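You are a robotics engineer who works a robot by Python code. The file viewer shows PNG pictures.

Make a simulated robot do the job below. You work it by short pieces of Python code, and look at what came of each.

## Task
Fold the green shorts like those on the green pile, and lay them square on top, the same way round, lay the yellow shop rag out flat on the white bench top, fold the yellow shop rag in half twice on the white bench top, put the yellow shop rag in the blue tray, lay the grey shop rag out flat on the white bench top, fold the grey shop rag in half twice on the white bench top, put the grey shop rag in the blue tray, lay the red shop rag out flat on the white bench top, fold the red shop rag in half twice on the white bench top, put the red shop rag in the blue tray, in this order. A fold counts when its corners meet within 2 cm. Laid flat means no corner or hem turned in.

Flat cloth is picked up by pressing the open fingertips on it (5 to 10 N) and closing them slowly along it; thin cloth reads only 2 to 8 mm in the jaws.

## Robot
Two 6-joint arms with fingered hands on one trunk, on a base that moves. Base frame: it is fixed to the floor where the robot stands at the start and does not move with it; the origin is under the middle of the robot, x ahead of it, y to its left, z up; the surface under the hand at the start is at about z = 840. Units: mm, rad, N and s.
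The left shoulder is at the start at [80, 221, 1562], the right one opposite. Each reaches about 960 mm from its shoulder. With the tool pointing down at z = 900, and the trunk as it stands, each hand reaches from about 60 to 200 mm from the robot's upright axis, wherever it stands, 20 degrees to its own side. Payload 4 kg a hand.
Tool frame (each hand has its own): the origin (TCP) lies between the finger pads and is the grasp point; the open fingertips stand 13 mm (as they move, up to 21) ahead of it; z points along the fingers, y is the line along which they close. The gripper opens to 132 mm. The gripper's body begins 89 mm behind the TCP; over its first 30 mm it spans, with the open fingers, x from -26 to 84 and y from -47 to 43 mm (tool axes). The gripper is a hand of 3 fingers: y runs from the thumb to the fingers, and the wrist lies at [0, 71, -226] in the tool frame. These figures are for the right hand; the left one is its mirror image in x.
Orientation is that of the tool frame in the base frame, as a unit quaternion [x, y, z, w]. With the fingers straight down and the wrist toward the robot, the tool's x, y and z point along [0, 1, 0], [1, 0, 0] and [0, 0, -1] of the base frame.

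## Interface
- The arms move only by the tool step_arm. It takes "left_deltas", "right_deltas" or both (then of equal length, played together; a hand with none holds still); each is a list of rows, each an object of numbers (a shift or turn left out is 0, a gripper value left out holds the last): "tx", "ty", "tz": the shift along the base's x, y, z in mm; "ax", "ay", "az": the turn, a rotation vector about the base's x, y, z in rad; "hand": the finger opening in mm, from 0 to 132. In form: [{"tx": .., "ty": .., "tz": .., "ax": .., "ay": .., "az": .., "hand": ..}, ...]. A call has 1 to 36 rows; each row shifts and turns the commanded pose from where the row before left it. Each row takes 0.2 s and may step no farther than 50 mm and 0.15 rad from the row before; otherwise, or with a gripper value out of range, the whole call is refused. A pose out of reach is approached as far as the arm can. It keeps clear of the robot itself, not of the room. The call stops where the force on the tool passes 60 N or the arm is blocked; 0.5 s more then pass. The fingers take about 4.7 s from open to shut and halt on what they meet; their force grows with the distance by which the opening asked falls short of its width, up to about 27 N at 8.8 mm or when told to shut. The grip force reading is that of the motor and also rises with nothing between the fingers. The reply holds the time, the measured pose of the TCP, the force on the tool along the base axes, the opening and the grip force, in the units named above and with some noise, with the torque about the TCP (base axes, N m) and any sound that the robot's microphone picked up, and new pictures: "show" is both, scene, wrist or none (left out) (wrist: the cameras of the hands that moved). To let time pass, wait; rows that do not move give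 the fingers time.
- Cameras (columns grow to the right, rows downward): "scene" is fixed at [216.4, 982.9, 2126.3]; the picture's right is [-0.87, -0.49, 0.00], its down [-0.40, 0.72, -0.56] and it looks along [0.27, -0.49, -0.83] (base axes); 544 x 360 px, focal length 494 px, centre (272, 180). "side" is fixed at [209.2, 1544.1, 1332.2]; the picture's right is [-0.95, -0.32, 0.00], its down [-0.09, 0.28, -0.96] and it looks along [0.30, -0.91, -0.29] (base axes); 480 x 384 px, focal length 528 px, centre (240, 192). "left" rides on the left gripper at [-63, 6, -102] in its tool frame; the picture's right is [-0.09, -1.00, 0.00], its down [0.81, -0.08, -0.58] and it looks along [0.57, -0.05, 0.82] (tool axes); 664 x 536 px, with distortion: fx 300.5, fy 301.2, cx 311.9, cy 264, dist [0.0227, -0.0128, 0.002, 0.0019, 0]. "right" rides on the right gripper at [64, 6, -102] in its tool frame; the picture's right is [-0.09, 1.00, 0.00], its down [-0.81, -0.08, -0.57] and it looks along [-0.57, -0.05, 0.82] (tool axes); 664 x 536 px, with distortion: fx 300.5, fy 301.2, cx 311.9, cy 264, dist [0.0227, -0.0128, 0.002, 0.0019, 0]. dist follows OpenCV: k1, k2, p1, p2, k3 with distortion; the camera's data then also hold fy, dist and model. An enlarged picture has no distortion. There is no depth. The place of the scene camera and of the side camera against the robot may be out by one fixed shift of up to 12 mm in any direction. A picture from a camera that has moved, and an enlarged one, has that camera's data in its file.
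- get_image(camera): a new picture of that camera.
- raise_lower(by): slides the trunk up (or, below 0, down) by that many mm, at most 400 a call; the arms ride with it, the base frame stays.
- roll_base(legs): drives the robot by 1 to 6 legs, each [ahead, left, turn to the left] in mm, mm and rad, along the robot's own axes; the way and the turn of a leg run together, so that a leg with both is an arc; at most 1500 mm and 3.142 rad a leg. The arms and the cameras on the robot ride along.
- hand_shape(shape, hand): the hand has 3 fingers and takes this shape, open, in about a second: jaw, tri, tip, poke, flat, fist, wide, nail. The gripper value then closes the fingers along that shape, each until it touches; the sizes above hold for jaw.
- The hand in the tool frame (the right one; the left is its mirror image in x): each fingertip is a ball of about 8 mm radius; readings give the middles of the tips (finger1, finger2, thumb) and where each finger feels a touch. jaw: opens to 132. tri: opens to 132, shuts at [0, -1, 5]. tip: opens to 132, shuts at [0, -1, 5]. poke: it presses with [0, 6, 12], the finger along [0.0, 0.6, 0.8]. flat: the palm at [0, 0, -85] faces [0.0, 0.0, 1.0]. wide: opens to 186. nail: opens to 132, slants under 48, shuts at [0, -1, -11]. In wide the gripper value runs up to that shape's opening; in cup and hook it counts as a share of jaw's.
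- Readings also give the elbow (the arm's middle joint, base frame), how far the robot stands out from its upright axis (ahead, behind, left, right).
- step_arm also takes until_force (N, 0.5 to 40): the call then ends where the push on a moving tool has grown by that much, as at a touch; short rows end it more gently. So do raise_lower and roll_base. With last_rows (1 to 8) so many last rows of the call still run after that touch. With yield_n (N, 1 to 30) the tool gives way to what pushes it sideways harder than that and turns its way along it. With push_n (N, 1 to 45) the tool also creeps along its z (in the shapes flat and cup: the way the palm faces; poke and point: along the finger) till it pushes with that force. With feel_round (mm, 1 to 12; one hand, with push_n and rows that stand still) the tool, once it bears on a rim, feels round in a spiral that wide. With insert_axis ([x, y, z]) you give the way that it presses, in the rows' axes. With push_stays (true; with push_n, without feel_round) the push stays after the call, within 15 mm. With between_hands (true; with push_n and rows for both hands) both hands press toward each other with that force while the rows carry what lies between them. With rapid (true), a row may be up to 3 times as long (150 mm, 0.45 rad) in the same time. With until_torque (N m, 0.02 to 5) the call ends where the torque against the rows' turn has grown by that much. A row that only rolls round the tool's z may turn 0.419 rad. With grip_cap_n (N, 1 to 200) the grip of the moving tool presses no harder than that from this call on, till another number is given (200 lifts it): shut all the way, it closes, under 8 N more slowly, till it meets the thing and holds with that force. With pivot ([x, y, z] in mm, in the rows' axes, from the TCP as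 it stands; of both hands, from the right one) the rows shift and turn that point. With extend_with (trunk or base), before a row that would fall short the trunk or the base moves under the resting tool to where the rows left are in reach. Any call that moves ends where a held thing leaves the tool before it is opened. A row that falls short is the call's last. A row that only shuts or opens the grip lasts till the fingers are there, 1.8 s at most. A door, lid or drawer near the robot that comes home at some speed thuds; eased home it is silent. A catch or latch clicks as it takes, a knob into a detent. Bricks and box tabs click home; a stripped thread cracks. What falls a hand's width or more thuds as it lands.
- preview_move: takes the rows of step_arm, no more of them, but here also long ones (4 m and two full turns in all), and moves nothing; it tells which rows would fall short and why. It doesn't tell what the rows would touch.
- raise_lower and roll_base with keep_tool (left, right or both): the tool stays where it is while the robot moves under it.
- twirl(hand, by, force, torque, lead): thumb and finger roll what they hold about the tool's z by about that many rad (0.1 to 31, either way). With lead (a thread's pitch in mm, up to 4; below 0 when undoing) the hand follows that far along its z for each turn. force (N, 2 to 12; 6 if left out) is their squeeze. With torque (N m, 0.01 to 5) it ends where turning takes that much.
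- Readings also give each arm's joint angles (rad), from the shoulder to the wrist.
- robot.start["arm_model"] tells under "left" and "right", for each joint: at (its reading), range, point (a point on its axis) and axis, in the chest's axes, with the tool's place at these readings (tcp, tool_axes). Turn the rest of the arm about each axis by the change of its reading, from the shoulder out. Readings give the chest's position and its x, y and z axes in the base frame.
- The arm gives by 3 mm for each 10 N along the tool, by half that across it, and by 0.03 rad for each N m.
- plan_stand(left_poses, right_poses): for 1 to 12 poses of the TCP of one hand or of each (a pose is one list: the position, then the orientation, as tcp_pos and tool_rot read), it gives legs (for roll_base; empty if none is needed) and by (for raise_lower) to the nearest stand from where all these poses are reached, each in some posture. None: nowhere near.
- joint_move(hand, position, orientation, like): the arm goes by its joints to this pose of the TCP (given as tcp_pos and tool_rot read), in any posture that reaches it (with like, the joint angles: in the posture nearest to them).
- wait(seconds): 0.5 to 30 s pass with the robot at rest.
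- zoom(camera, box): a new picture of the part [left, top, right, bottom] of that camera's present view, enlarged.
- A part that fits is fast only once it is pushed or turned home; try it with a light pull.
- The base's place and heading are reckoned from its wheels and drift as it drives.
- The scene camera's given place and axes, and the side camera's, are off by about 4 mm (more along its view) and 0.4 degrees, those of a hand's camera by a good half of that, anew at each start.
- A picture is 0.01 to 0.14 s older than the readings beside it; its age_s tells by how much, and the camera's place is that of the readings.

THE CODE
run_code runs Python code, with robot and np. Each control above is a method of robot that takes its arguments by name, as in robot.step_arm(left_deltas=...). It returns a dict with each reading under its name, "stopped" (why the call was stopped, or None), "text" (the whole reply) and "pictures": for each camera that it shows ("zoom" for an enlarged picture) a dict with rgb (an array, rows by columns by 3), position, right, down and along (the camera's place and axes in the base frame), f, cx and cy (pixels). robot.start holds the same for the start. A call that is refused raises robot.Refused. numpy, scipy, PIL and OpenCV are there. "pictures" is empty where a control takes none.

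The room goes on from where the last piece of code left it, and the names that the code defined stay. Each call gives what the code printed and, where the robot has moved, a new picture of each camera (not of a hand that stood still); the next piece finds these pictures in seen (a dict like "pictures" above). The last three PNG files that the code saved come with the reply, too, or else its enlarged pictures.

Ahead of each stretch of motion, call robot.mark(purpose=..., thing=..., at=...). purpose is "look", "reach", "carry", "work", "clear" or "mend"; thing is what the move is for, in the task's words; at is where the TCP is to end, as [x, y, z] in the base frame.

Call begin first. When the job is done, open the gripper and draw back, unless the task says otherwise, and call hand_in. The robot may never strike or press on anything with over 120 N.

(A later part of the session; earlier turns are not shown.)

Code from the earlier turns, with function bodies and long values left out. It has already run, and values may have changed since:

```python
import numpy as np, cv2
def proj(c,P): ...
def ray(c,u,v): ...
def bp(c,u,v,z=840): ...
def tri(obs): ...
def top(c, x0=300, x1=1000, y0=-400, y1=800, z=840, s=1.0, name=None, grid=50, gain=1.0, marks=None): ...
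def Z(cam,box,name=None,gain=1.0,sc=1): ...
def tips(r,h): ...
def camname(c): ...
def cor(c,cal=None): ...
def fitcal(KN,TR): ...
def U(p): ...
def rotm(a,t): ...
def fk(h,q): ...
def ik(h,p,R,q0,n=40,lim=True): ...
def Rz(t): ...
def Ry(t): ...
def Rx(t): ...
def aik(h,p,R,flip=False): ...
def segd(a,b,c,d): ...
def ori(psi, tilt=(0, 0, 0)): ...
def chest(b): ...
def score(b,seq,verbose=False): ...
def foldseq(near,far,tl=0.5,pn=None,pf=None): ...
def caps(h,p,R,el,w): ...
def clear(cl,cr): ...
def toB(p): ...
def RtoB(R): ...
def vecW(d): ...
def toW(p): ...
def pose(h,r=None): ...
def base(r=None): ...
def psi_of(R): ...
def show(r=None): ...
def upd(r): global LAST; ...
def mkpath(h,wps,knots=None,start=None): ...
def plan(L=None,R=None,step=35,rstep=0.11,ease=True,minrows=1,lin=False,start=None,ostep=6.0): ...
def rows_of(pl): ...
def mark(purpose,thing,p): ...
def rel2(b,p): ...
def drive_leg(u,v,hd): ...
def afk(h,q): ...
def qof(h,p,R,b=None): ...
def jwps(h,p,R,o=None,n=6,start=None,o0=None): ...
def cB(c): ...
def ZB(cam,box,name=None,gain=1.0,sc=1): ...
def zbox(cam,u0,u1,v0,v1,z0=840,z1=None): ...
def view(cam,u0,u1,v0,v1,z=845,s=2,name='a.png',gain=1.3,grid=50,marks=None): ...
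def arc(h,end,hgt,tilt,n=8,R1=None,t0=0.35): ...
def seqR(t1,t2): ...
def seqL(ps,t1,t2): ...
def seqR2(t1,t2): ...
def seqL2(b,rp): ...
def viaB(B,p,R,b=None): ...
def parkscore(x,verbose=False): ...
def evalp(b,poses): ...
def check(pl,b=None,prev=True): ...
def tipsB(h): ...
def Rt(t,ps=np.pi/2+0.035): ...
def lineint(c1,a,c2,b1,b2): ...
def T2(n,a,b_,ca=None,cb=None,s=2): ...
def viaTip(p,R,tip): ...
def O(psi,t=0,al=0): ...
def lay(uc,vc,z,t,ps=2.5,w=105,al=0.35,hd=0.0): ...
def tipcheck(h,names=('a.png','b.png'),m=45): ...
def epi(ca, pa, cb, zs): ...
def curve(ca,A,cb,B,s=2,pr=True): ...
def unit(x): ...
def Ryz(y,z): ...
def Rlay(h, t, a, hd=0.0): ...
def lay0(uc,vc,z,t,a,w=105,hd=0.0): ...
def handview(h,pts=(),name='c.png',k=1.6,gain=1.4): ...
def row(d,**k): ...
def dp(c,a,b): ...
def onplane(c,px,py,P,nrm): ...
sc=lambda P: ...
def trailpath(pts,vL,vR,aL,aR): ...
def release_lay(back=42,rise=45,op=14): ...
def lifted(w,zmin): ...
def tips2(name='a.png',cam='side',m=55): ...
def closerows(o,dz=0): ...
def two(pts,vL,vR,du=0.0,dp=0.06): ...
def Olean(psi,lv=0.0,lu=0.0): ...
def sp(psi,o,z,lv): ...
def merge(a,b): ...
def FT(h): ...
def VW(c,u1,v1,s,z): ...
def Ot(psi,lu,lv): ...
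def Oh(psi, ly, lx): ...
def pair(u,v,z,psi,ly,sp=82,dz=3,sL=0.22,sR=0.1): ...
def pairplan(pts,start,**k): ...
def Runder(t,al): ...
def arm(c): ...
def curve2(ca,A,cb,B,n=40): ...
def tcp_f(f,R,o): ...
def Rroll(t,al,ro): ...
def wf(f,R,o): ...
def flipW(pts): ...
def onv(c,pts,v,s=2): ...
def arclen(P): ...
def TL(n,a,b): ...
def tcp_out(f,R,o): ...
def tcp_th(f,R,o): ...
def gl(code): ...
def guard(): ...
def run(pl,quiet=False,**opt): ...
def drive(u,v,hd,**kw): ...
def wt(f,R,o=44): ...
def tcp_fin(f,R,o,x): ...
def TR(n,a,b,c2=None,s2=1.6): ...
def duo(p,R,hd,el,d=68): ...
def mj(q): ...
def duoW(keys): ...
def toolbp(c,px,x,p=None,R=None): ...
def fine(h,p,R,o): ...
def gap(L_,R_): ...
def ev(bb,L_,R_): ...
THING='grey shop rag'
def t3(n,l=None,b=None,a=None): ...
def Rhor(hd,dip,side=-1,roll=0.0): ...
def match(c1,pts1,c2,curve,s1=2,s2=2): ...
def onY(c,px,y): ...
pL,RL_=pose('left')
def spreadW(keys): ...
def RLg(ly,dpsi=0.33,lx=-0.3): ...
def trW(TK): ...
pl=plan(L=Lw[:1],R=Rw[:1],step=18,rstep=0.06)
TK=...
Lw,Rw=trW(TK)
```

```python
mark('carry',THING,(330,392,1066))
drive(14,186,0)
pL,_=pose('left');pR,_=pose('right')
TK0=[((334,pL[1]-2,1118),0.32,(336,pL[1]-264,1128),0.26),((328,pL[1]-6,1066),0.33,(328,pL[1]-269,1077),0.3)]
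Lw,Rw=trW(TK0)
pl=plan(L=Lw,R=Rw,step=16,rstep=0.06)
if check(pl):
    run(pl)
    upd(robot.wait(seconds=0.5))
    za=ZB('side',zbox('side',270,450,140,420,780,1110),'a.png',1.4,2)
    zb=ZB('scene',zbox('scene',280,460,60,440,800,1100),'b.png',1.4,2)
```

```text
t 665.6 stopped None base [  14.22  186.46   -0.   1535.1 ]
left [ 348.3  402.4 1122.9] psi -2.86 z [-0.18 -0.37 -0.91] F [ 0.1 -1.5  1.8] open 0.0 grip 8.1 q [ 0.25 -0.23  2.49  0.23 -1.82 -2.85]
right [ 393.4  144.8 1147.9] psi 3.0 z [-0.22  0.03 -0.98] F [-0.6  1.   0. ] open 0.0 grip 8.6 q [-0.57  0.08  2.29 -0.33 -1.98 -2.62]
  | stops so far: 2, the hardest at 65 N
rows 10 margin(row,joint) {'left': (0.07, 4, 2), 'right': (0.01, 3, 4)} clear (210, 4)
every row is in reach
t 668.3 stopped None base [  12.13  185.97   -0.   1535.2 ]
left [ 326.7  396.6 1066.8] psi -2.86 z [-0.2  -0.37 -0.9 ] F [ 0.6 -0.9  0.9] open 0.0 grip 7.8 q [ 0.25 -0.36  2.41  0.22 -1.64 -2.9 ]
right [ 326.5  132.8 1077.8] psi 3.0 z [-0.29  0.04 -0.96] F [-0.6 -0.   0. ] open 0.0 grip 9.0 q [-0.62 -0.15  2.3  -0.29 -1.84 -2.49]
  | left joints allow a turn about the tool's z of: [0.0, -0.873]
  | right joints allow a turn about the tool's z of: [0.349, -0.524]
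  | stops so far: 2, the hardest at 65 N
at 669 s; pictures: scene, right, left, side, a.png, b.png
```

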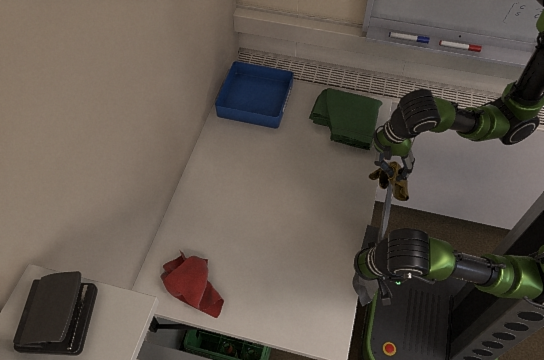

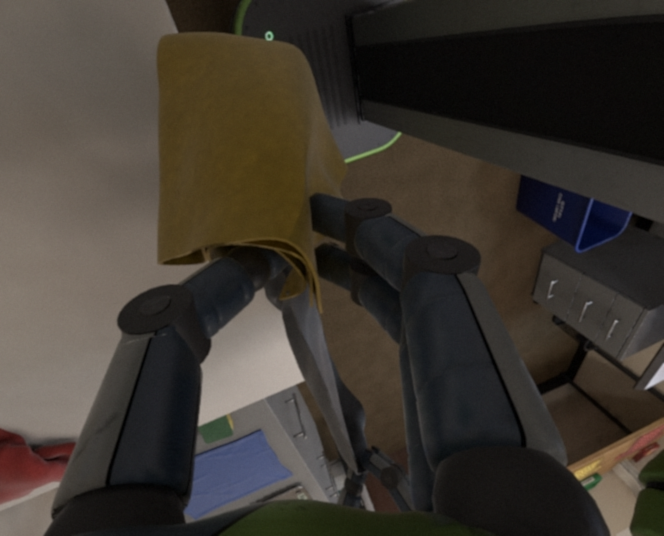

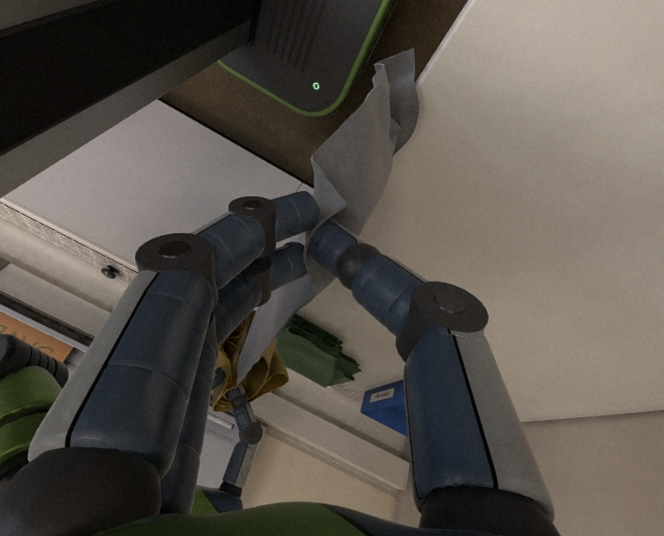

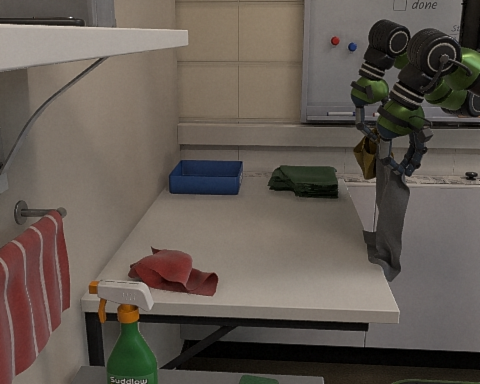

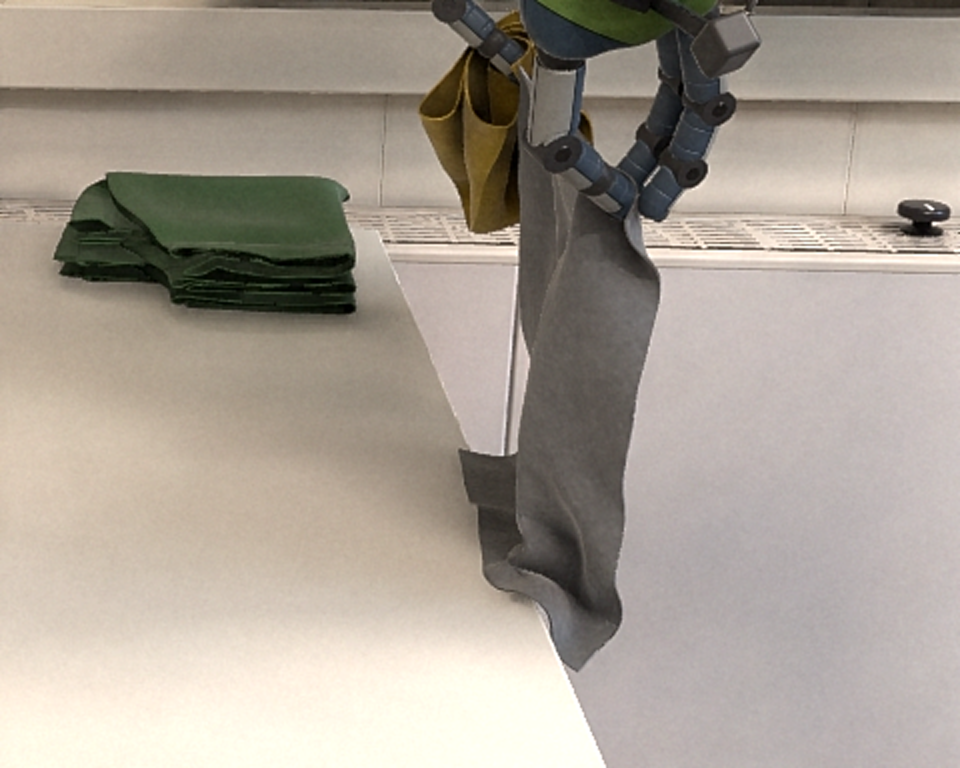

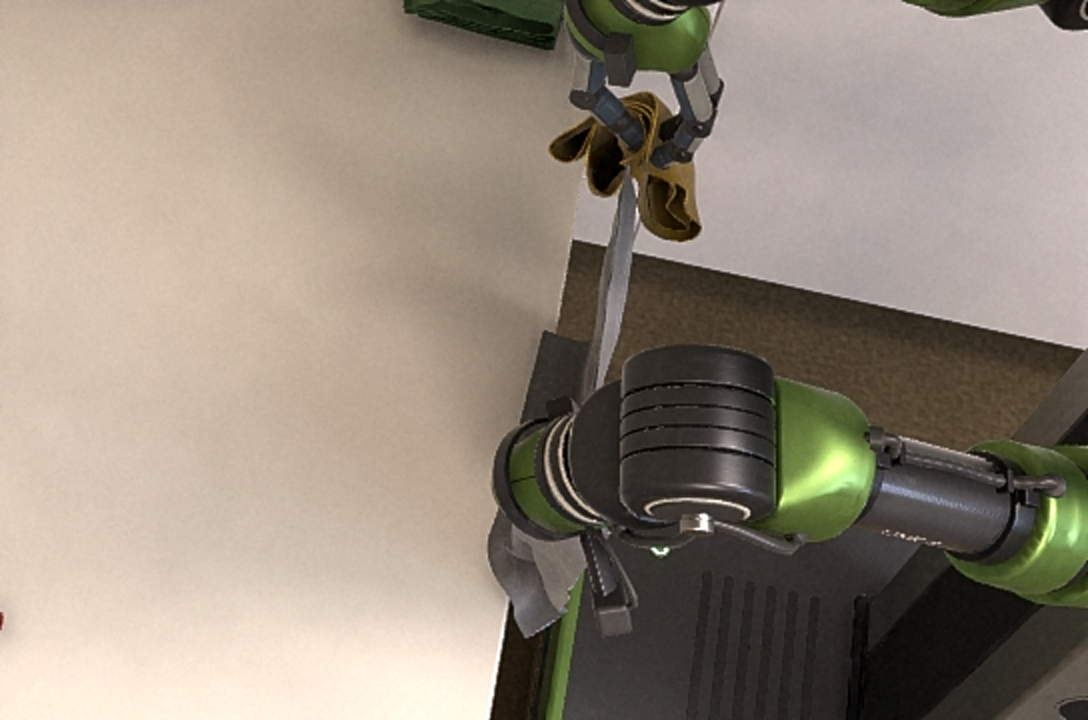

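```python
TK0=[((300,392,1072),0.34,(298,129,1083),0.3),((292,388,1060),0.36,(290,125,1071),0.32)]
Lw,Rw=trW(TK0)
print([ev(base(),l_,r_) for l_,r_ in zip(Lw,Rw)])
pl=plan(L=Lw,R=Rw,step=16,rstep=0.06)
if check(pl):
    mark('mend',THING,Lw[-1][0])
    run(pl)
    upd(robot.wait(seconds=0.7))
    za=ZB('side',zbox('side',250,430,140,420,780,1110),'a.png',1.4,2)
    zb=ZB('scene',zbox('scene',260,440,60,440,800,1100),'b.png',1.4,2)
```

```text
['L0.09/5 R0.15/4', 'L0.07/5 R0.17/4']
rows 5 margin(row,joint) {'left': (0.07, 5, 5), 'right': (0.15, 3, 4)} clear (211, 3)
every row is in reach
t 670.7 stopped None base [  11.79  185.85   -0.   1535.2 ]
left [ 291.9  387.3 1060.3] psi -2.87 z [-0.23 -0.39 -0.89] F [ 0.2 -0.   0.7] open 0.0 grip 8.0 q [ 0.26 -0.46  2.45  0.24 -1.61 -2.91]
right [ 289.8  125.2 1071.3] psi 3.01 z [-0.32  0.05 -0.95] F [-0.  -0.2 -0.3] open 0.0 grip 8.8 q [-0.66 -0.24  2.36 -0.27 -1.84 -2.45]
  | left joints allow a turn about the tool's z of: [0.0, -0.873]
  | right joints allow a turn about the tool's z of: [0.175, -0.524]
  | stops so far: 2, the hardest at 65 N
at 672 s; pictures: scene, right, left, side, a.png, b.png
```

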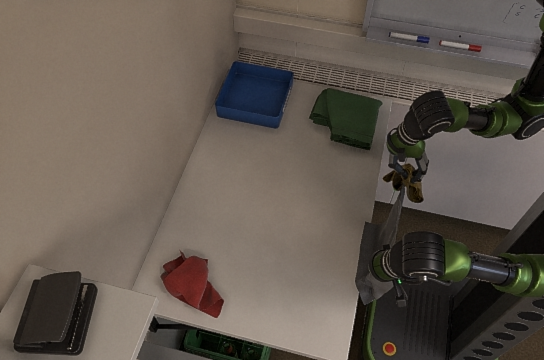

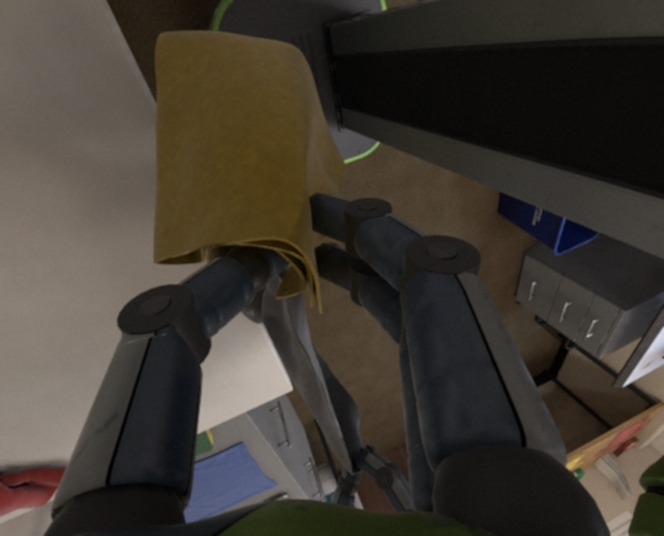

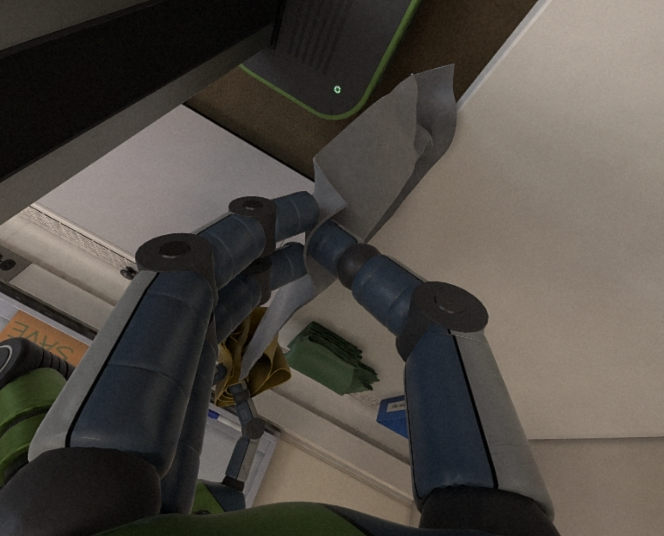

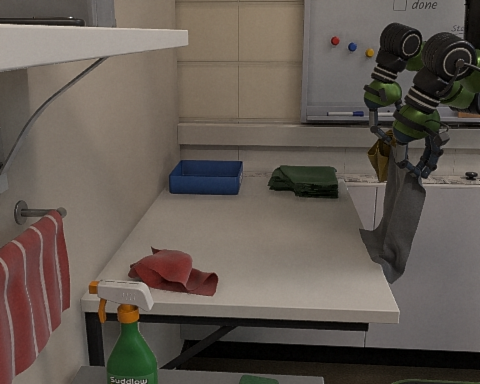

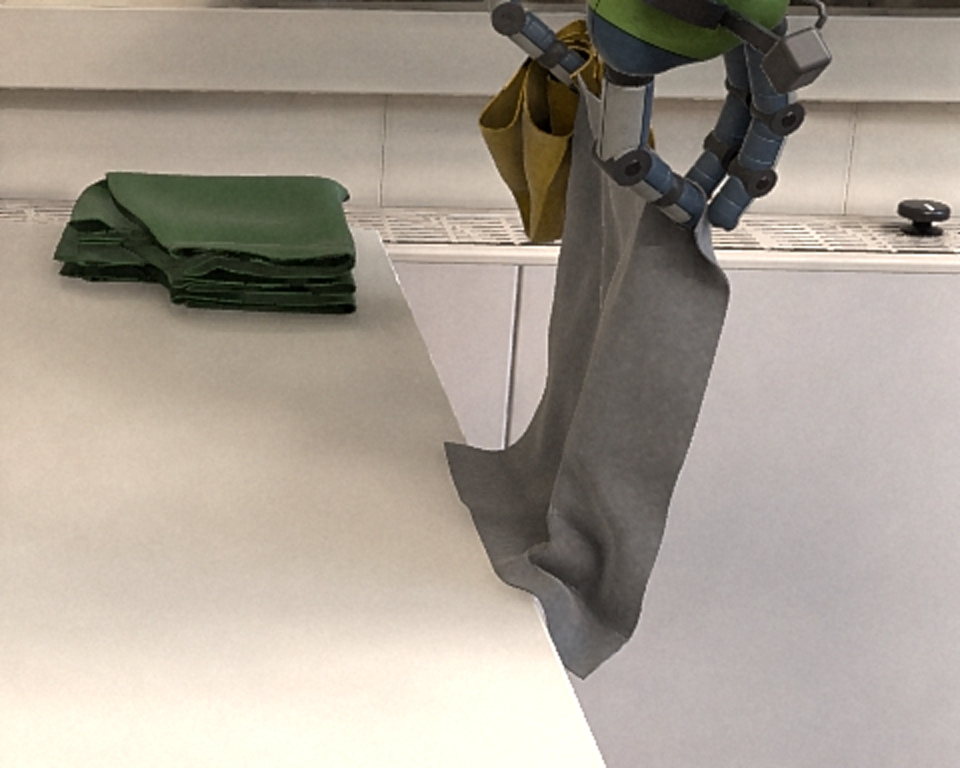

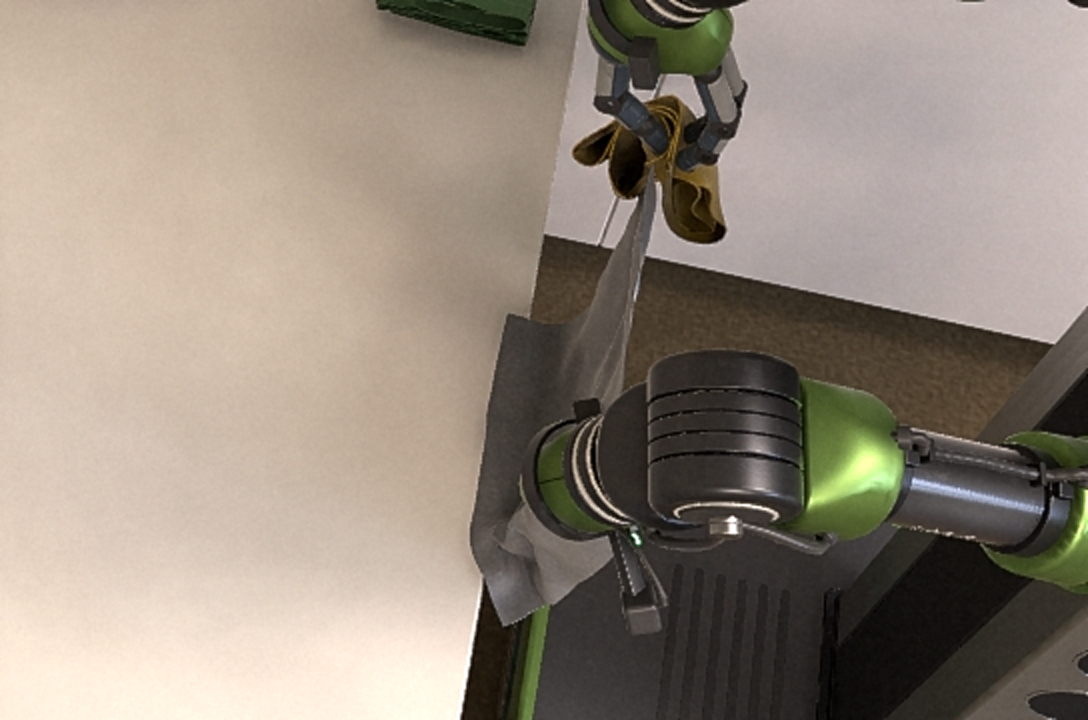

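```python
mark('mend',THING,(237,387,1060))
drive(-43,186,0)
upd(robot.wait(seconds=1))
za=ZB('side',zbox('side',190,400,140,420,760,1110),'a.png',1.4,2)
cl=handview('left',(), 'c.png',gain=1.4)
```

```text
t 673.3 stopped None base [ -44.55  185.99    0.   1535.2 ]
left [ 235.   387.6 1060. ] psi -2.87 z [-0.24 -0.39 -0.89] F [-0.3 -0.5  0.5] open 0.0 grip 8.1 q [ 0.26 -0.46  2.45  0.23 -1.62 -2.91]
right [ 233.2  125.3 1071.1] psi 3.01 z [-0.32  0.05 -0.95] F [-0.4  0.  -0.3] open 0.0 grip 8.9 q [-0.66 -0.24  2.36 -0.27 -1.84 -2.45]
  | stops so far: 2, the hardest at 65 N
at 675 s; pictures: scene, right, left, side, a.png, c.png
```

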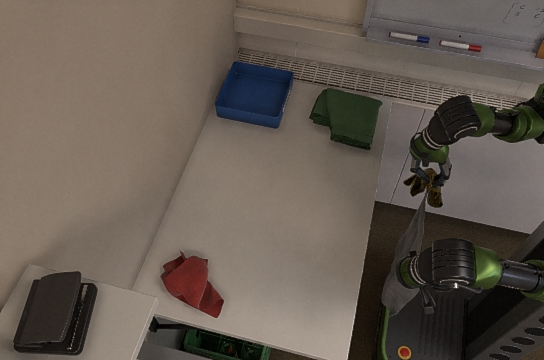

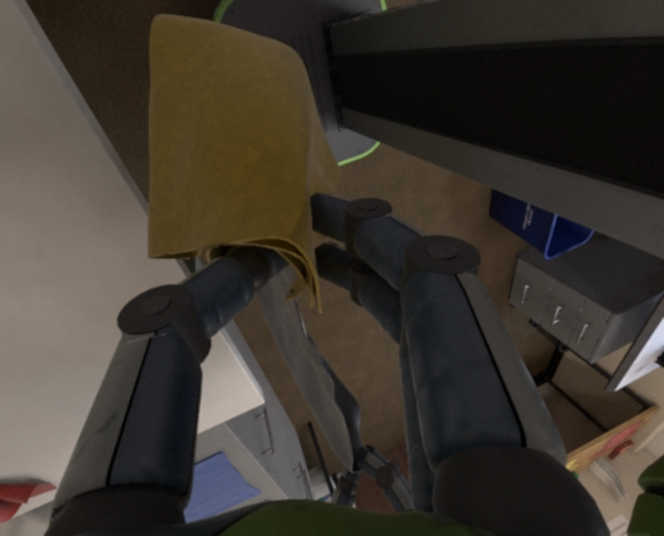

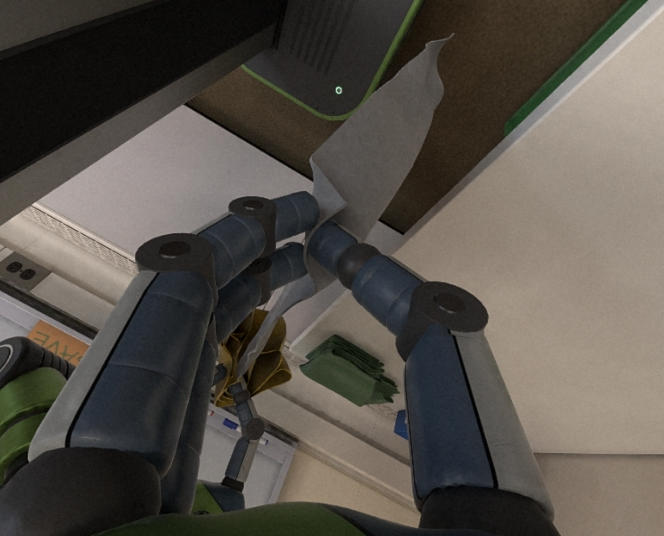

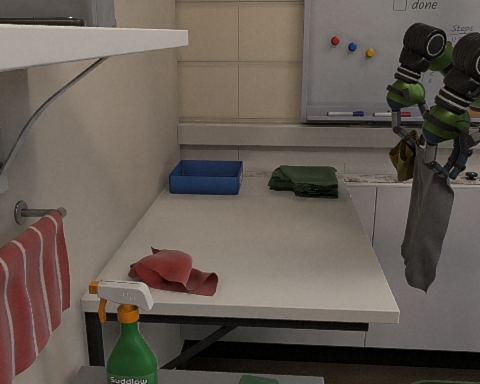

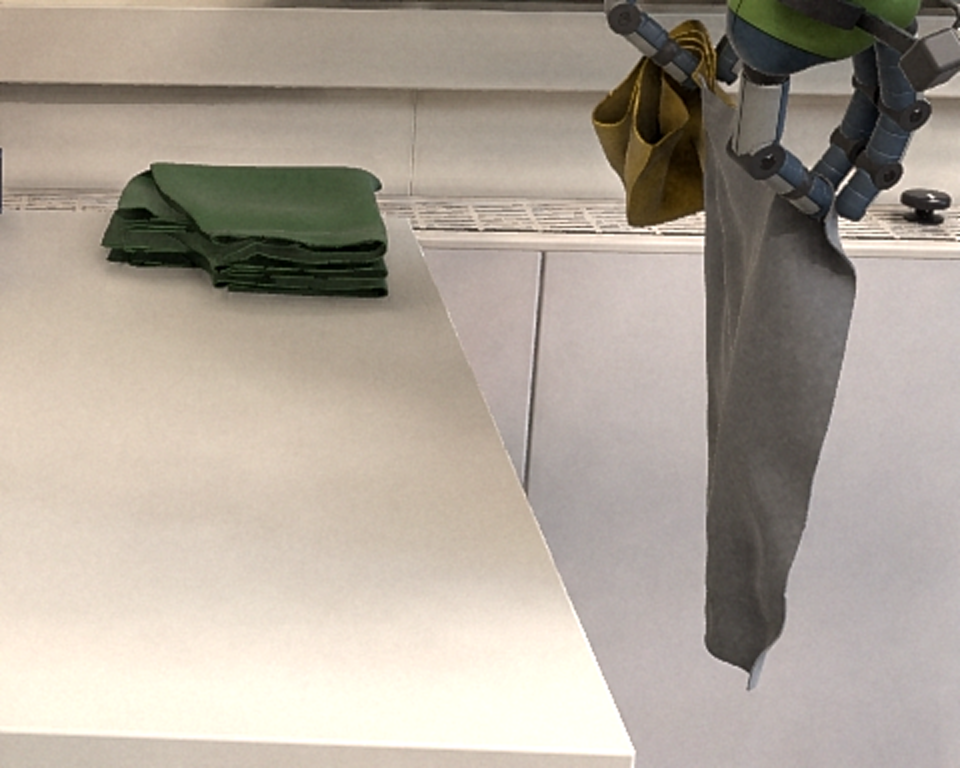

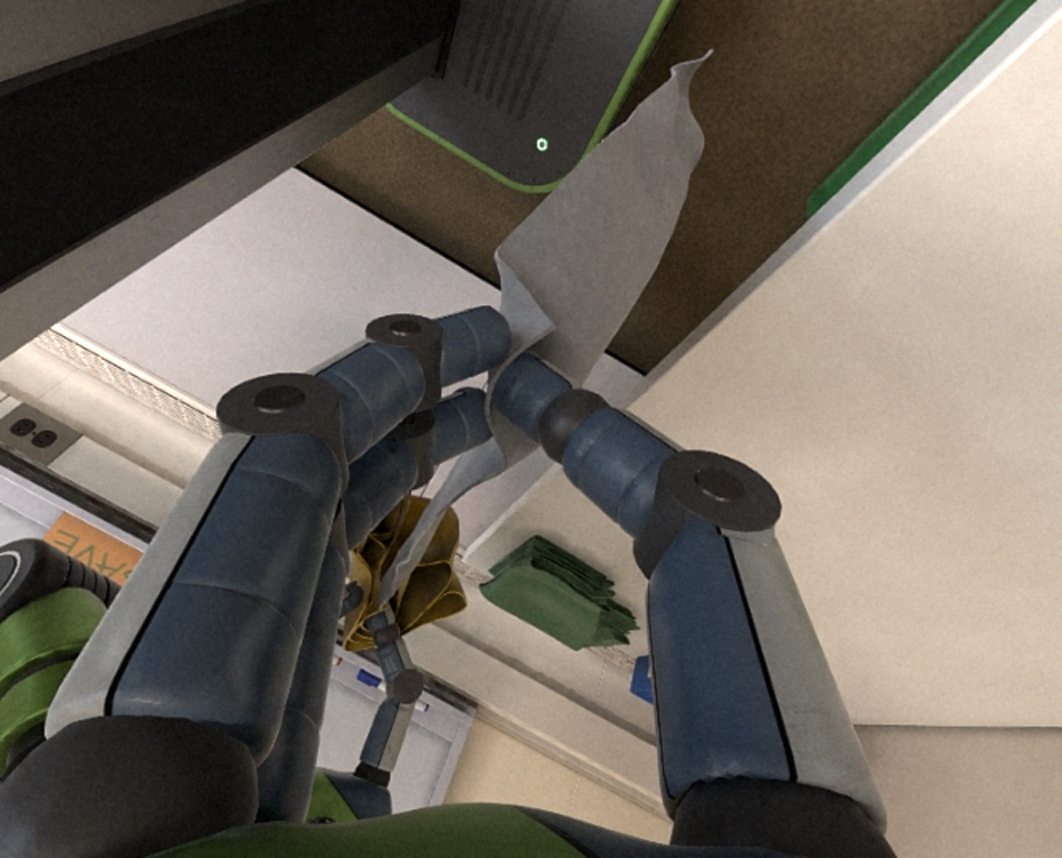

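```python
TK=[((400,335,1054),0.35,(398,72,1065),0.32),
    ((480,328,1012),0.35,(474,64,1023),0.33),
    ((562,326,954),0.4,(555,62,965),0.39),
    ((612,326,904),0.45,(604,61,911),0.45),
    ((648,326,863),0.5,(638,61,867),0.5)]
Lw,Rw=trW(TK)
for bb in[(50,140,0,1535),(58,145,0,1535),(58,160,0,1535)]:
    print(bb,[ev(bb,l_,r_) for l_,r_ in zip(Lw,Rw)])
mark('carry',THING,Lw[-1][0])
drive(56,145,0)
upd(robot.wait(seconds=0.5))
za=ZB('side',zbox('side',260,450,100,380,760,1110),'a.png',1.4,2)
```

```text
(50, 140, 0, 1535) ['L0.18/5 R0.21/4', 'L0.21/5 R0.34/5', 'L0.20/5 R0.30/5', 'L0.16/5 R0.28/5', 'L0.08/5 R-0.01/2']
(58, 145, 0, 1535) ['L0.19/5 R0.21/4', 'L0.22/5 R0.34/5', 'L0.21/5 R0.29/5', 'L0.17/5 R0.28/5', 'L0.10/5 R0.06/5']
(58, 160, 0, 1535) ['L0.24/5 R0.22/4', 'L0.27/5 R0.31/5', 'L0.24/5 R0.26/5', 'L0.20/5 R0.25/5', 'L0.13/5 R0.08/5']
t 677.2 stopped None base [  55.8   144.58    0.   1535.2 ]
left [ 335.8  346.3 1060.3] psi -2.87 z [-0.24 -0.39 -0.89] F [ 0.3 -0.2  0.2] open 0.0 grip 8.3 q [ 0.26 -0.46  2.45  0.23 -1.62 -2.91]
right [ 334.    84.2 1071.6] psi 3.01 z [-0.32  0.05 -0.95] F [ 0.4 -0.2 -0.8] open 0.0 grip 8.8 q [-0.66 -0.24  2.36 -0.27 -1.84 -2.45]
  | stops so far: 2, the hardest at 65 N
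at 678 s; pictures: scene, right, left, side, a.png
```

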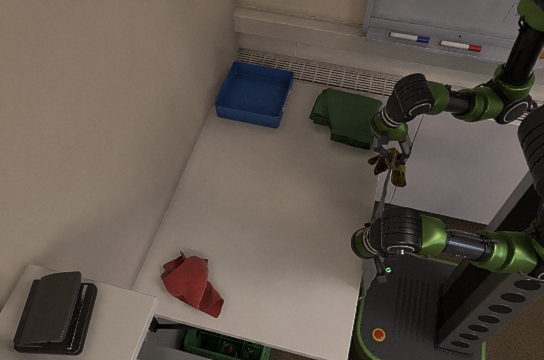

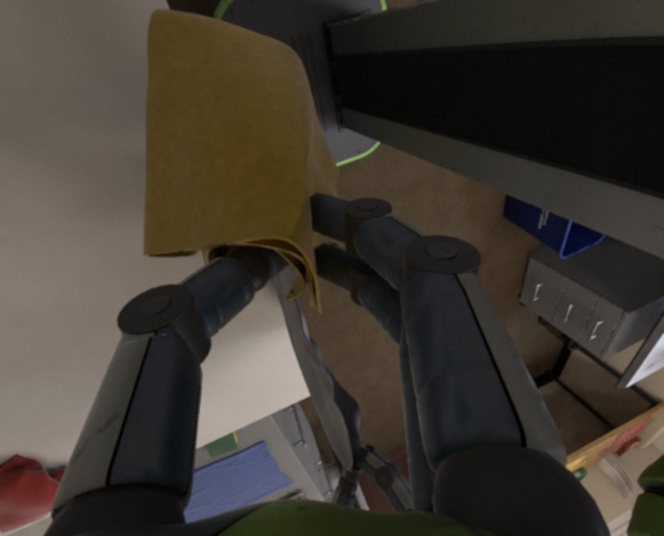

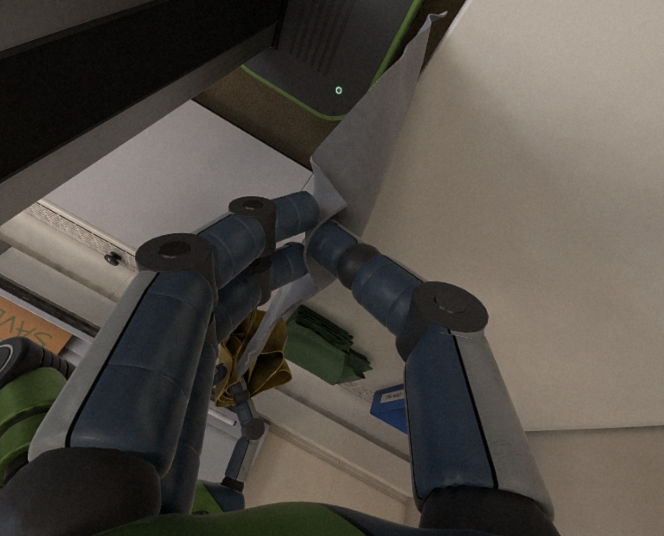

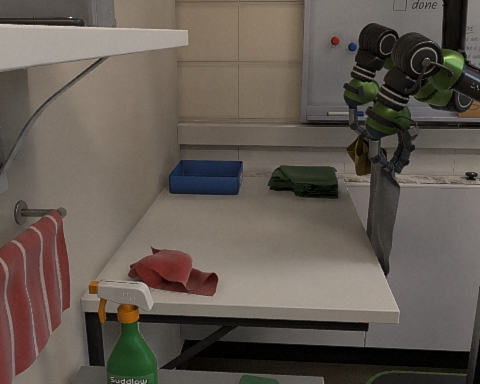

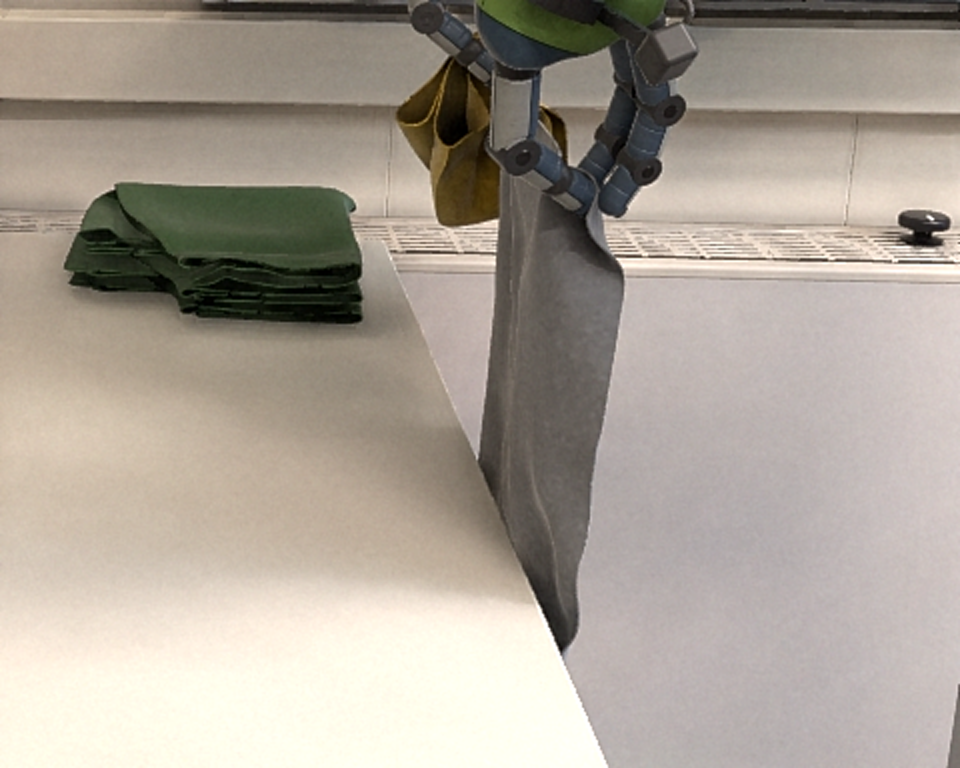

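```python
TK=[((405,343,1052),0.35,(402,80,1063),0.32),
    ((482,340,1012),0.35,(476,77,1023),0.33),
    ((560,338,956),0.4,(553,74,967),0.39),
    ((612,338,904),0.45,(604,73,911),0.45),
    ((648,338,863),0.5,(638,73,867),0.5)]
Lw,Rw=trW(TK)
pl=plan(L=Lw[:3],R=Rw[:3],step=17,rstep=0.06)
if check(pl):
    run(pl)
    za=ZB('side',zbox('side',320,660,0,380,820,1000),'a.png',1.4,2)
    zb=ZB('scene',zbox('scene',320,680,-80,400,840,960),'b.png',1.4,2)
    cl=handview('left',(), 'c.png',gain=1.4)
```

```text
rows 17 margin(row,joint) {'left': (0.07, 0, 5), 'right': (0.17, 0, 4)} clear (211, 1)
every row is in reach
t 683.6 stopped None base [  59.73  144.61    0.   1535.2 ]
left [559.3 337.9 955.9] psi -2.87 z [-0.27 -0.39 -0.88] F [-0.5 -0.6  0.7] open 0.0 grip 8.3 q [ 0.1   0.1   1.62  0.19 -1.37 -2.82]
right [553.4  73.9 966.6] psi 3.0 z [-0.37  0.05 -0.93] F [-0.4 -0.1 -0.7] open 0.0 grip 8.4 q [-0.33  0.21  1.55 -0.14 -1.48 -2.68]
  | left joints allow a turn about the tool's z of: [0.175, -1.396]
  | right joints allow a turn about the tool's z of: [1.222, -0.175]
  | stops so far: 2, the hardest at 65 N
at 684 s; pictures: scene, right, left, side, a.png, b.png, c.png
```

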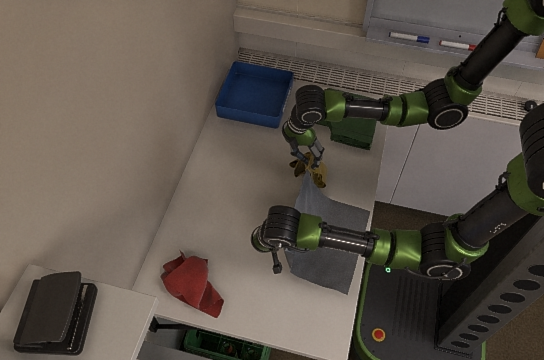

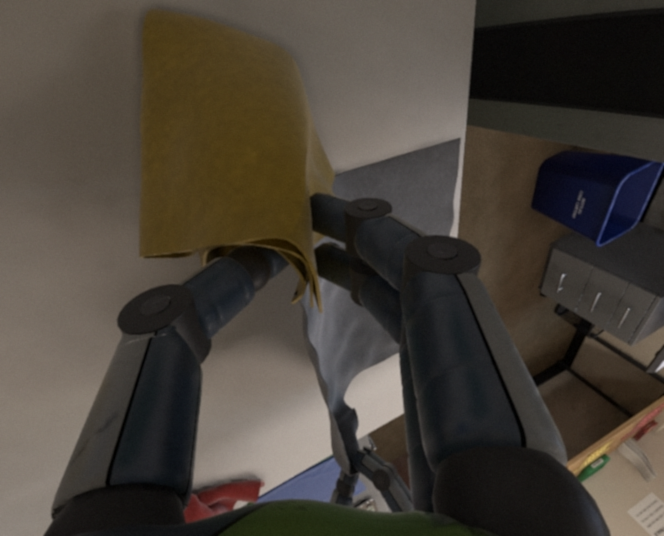

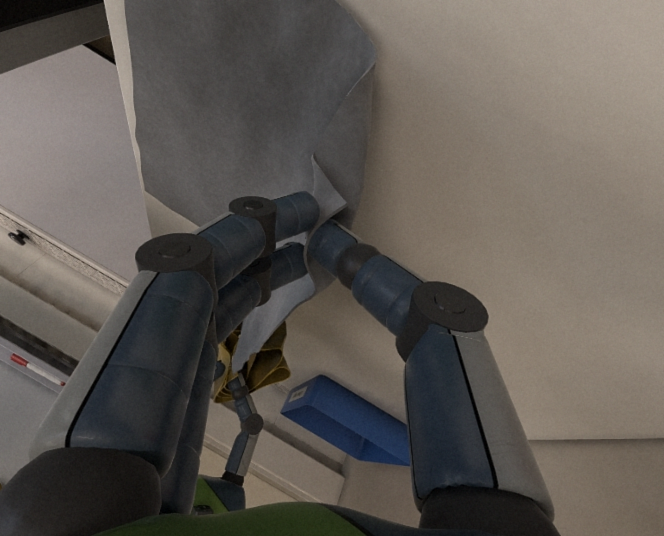

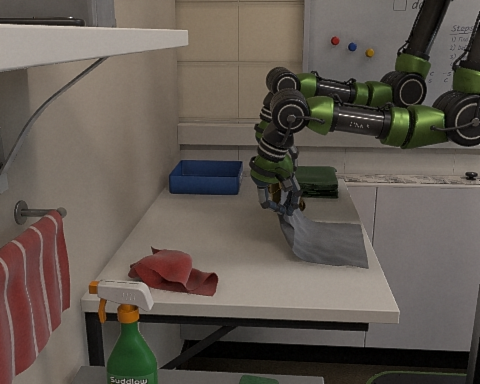

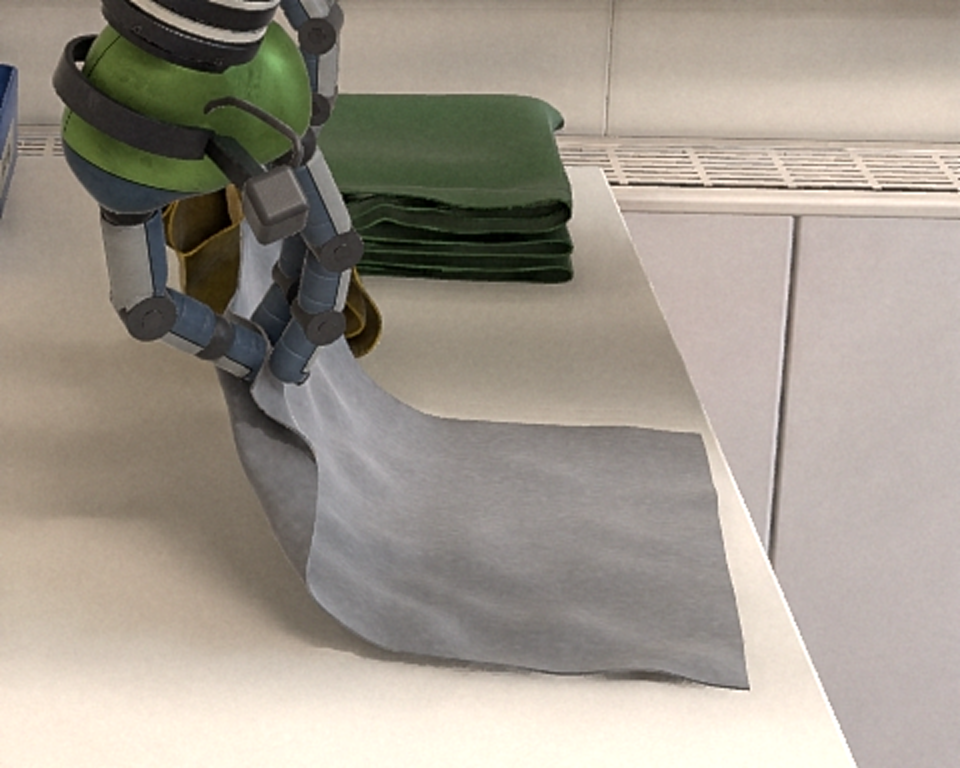

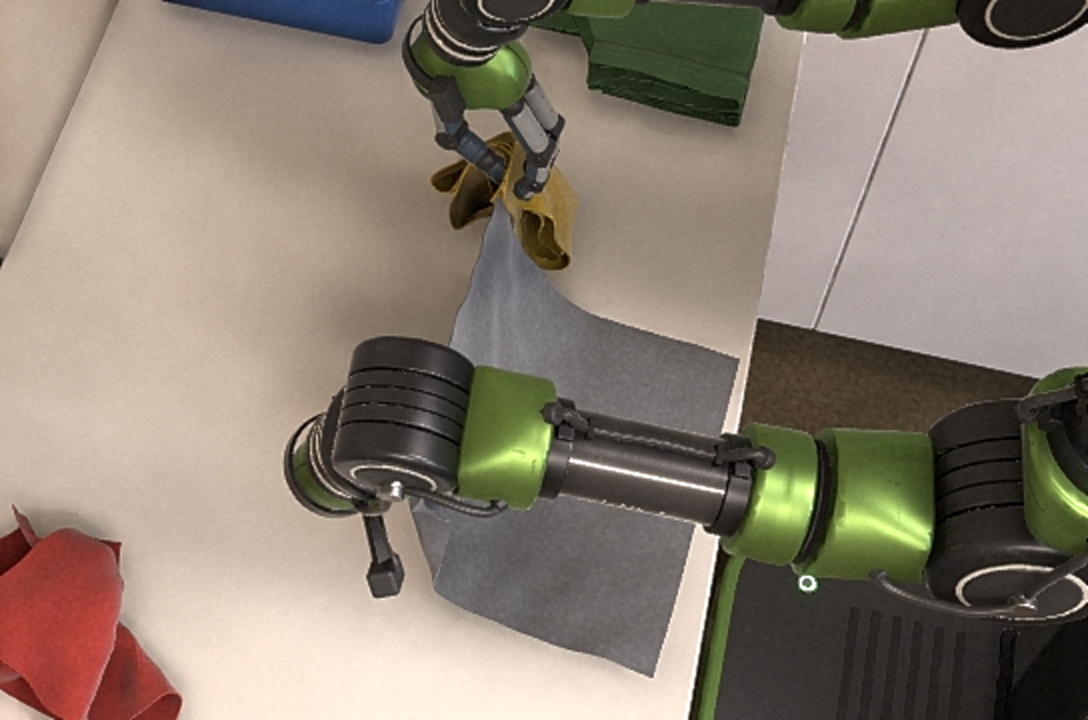

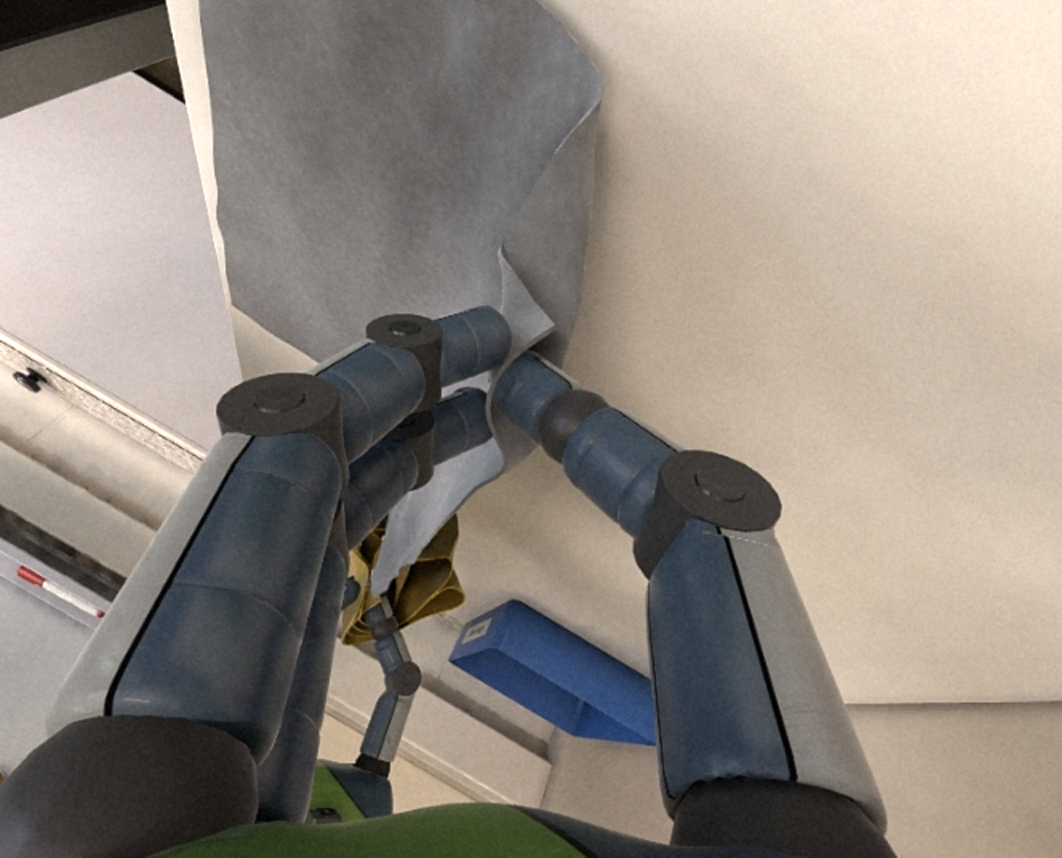

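```python
cr=handview('right',(), 'c.png',gain=1.6)
zb=ZB('scene',zbox('scene',480,660,-40,130,850,990),'b.png',1.5,2)
zl=ZB('left',[190,290,330,430],'a.png',2.0,2)
```

```text
at 684 s; pictures: c.png, b.png, a.png
```

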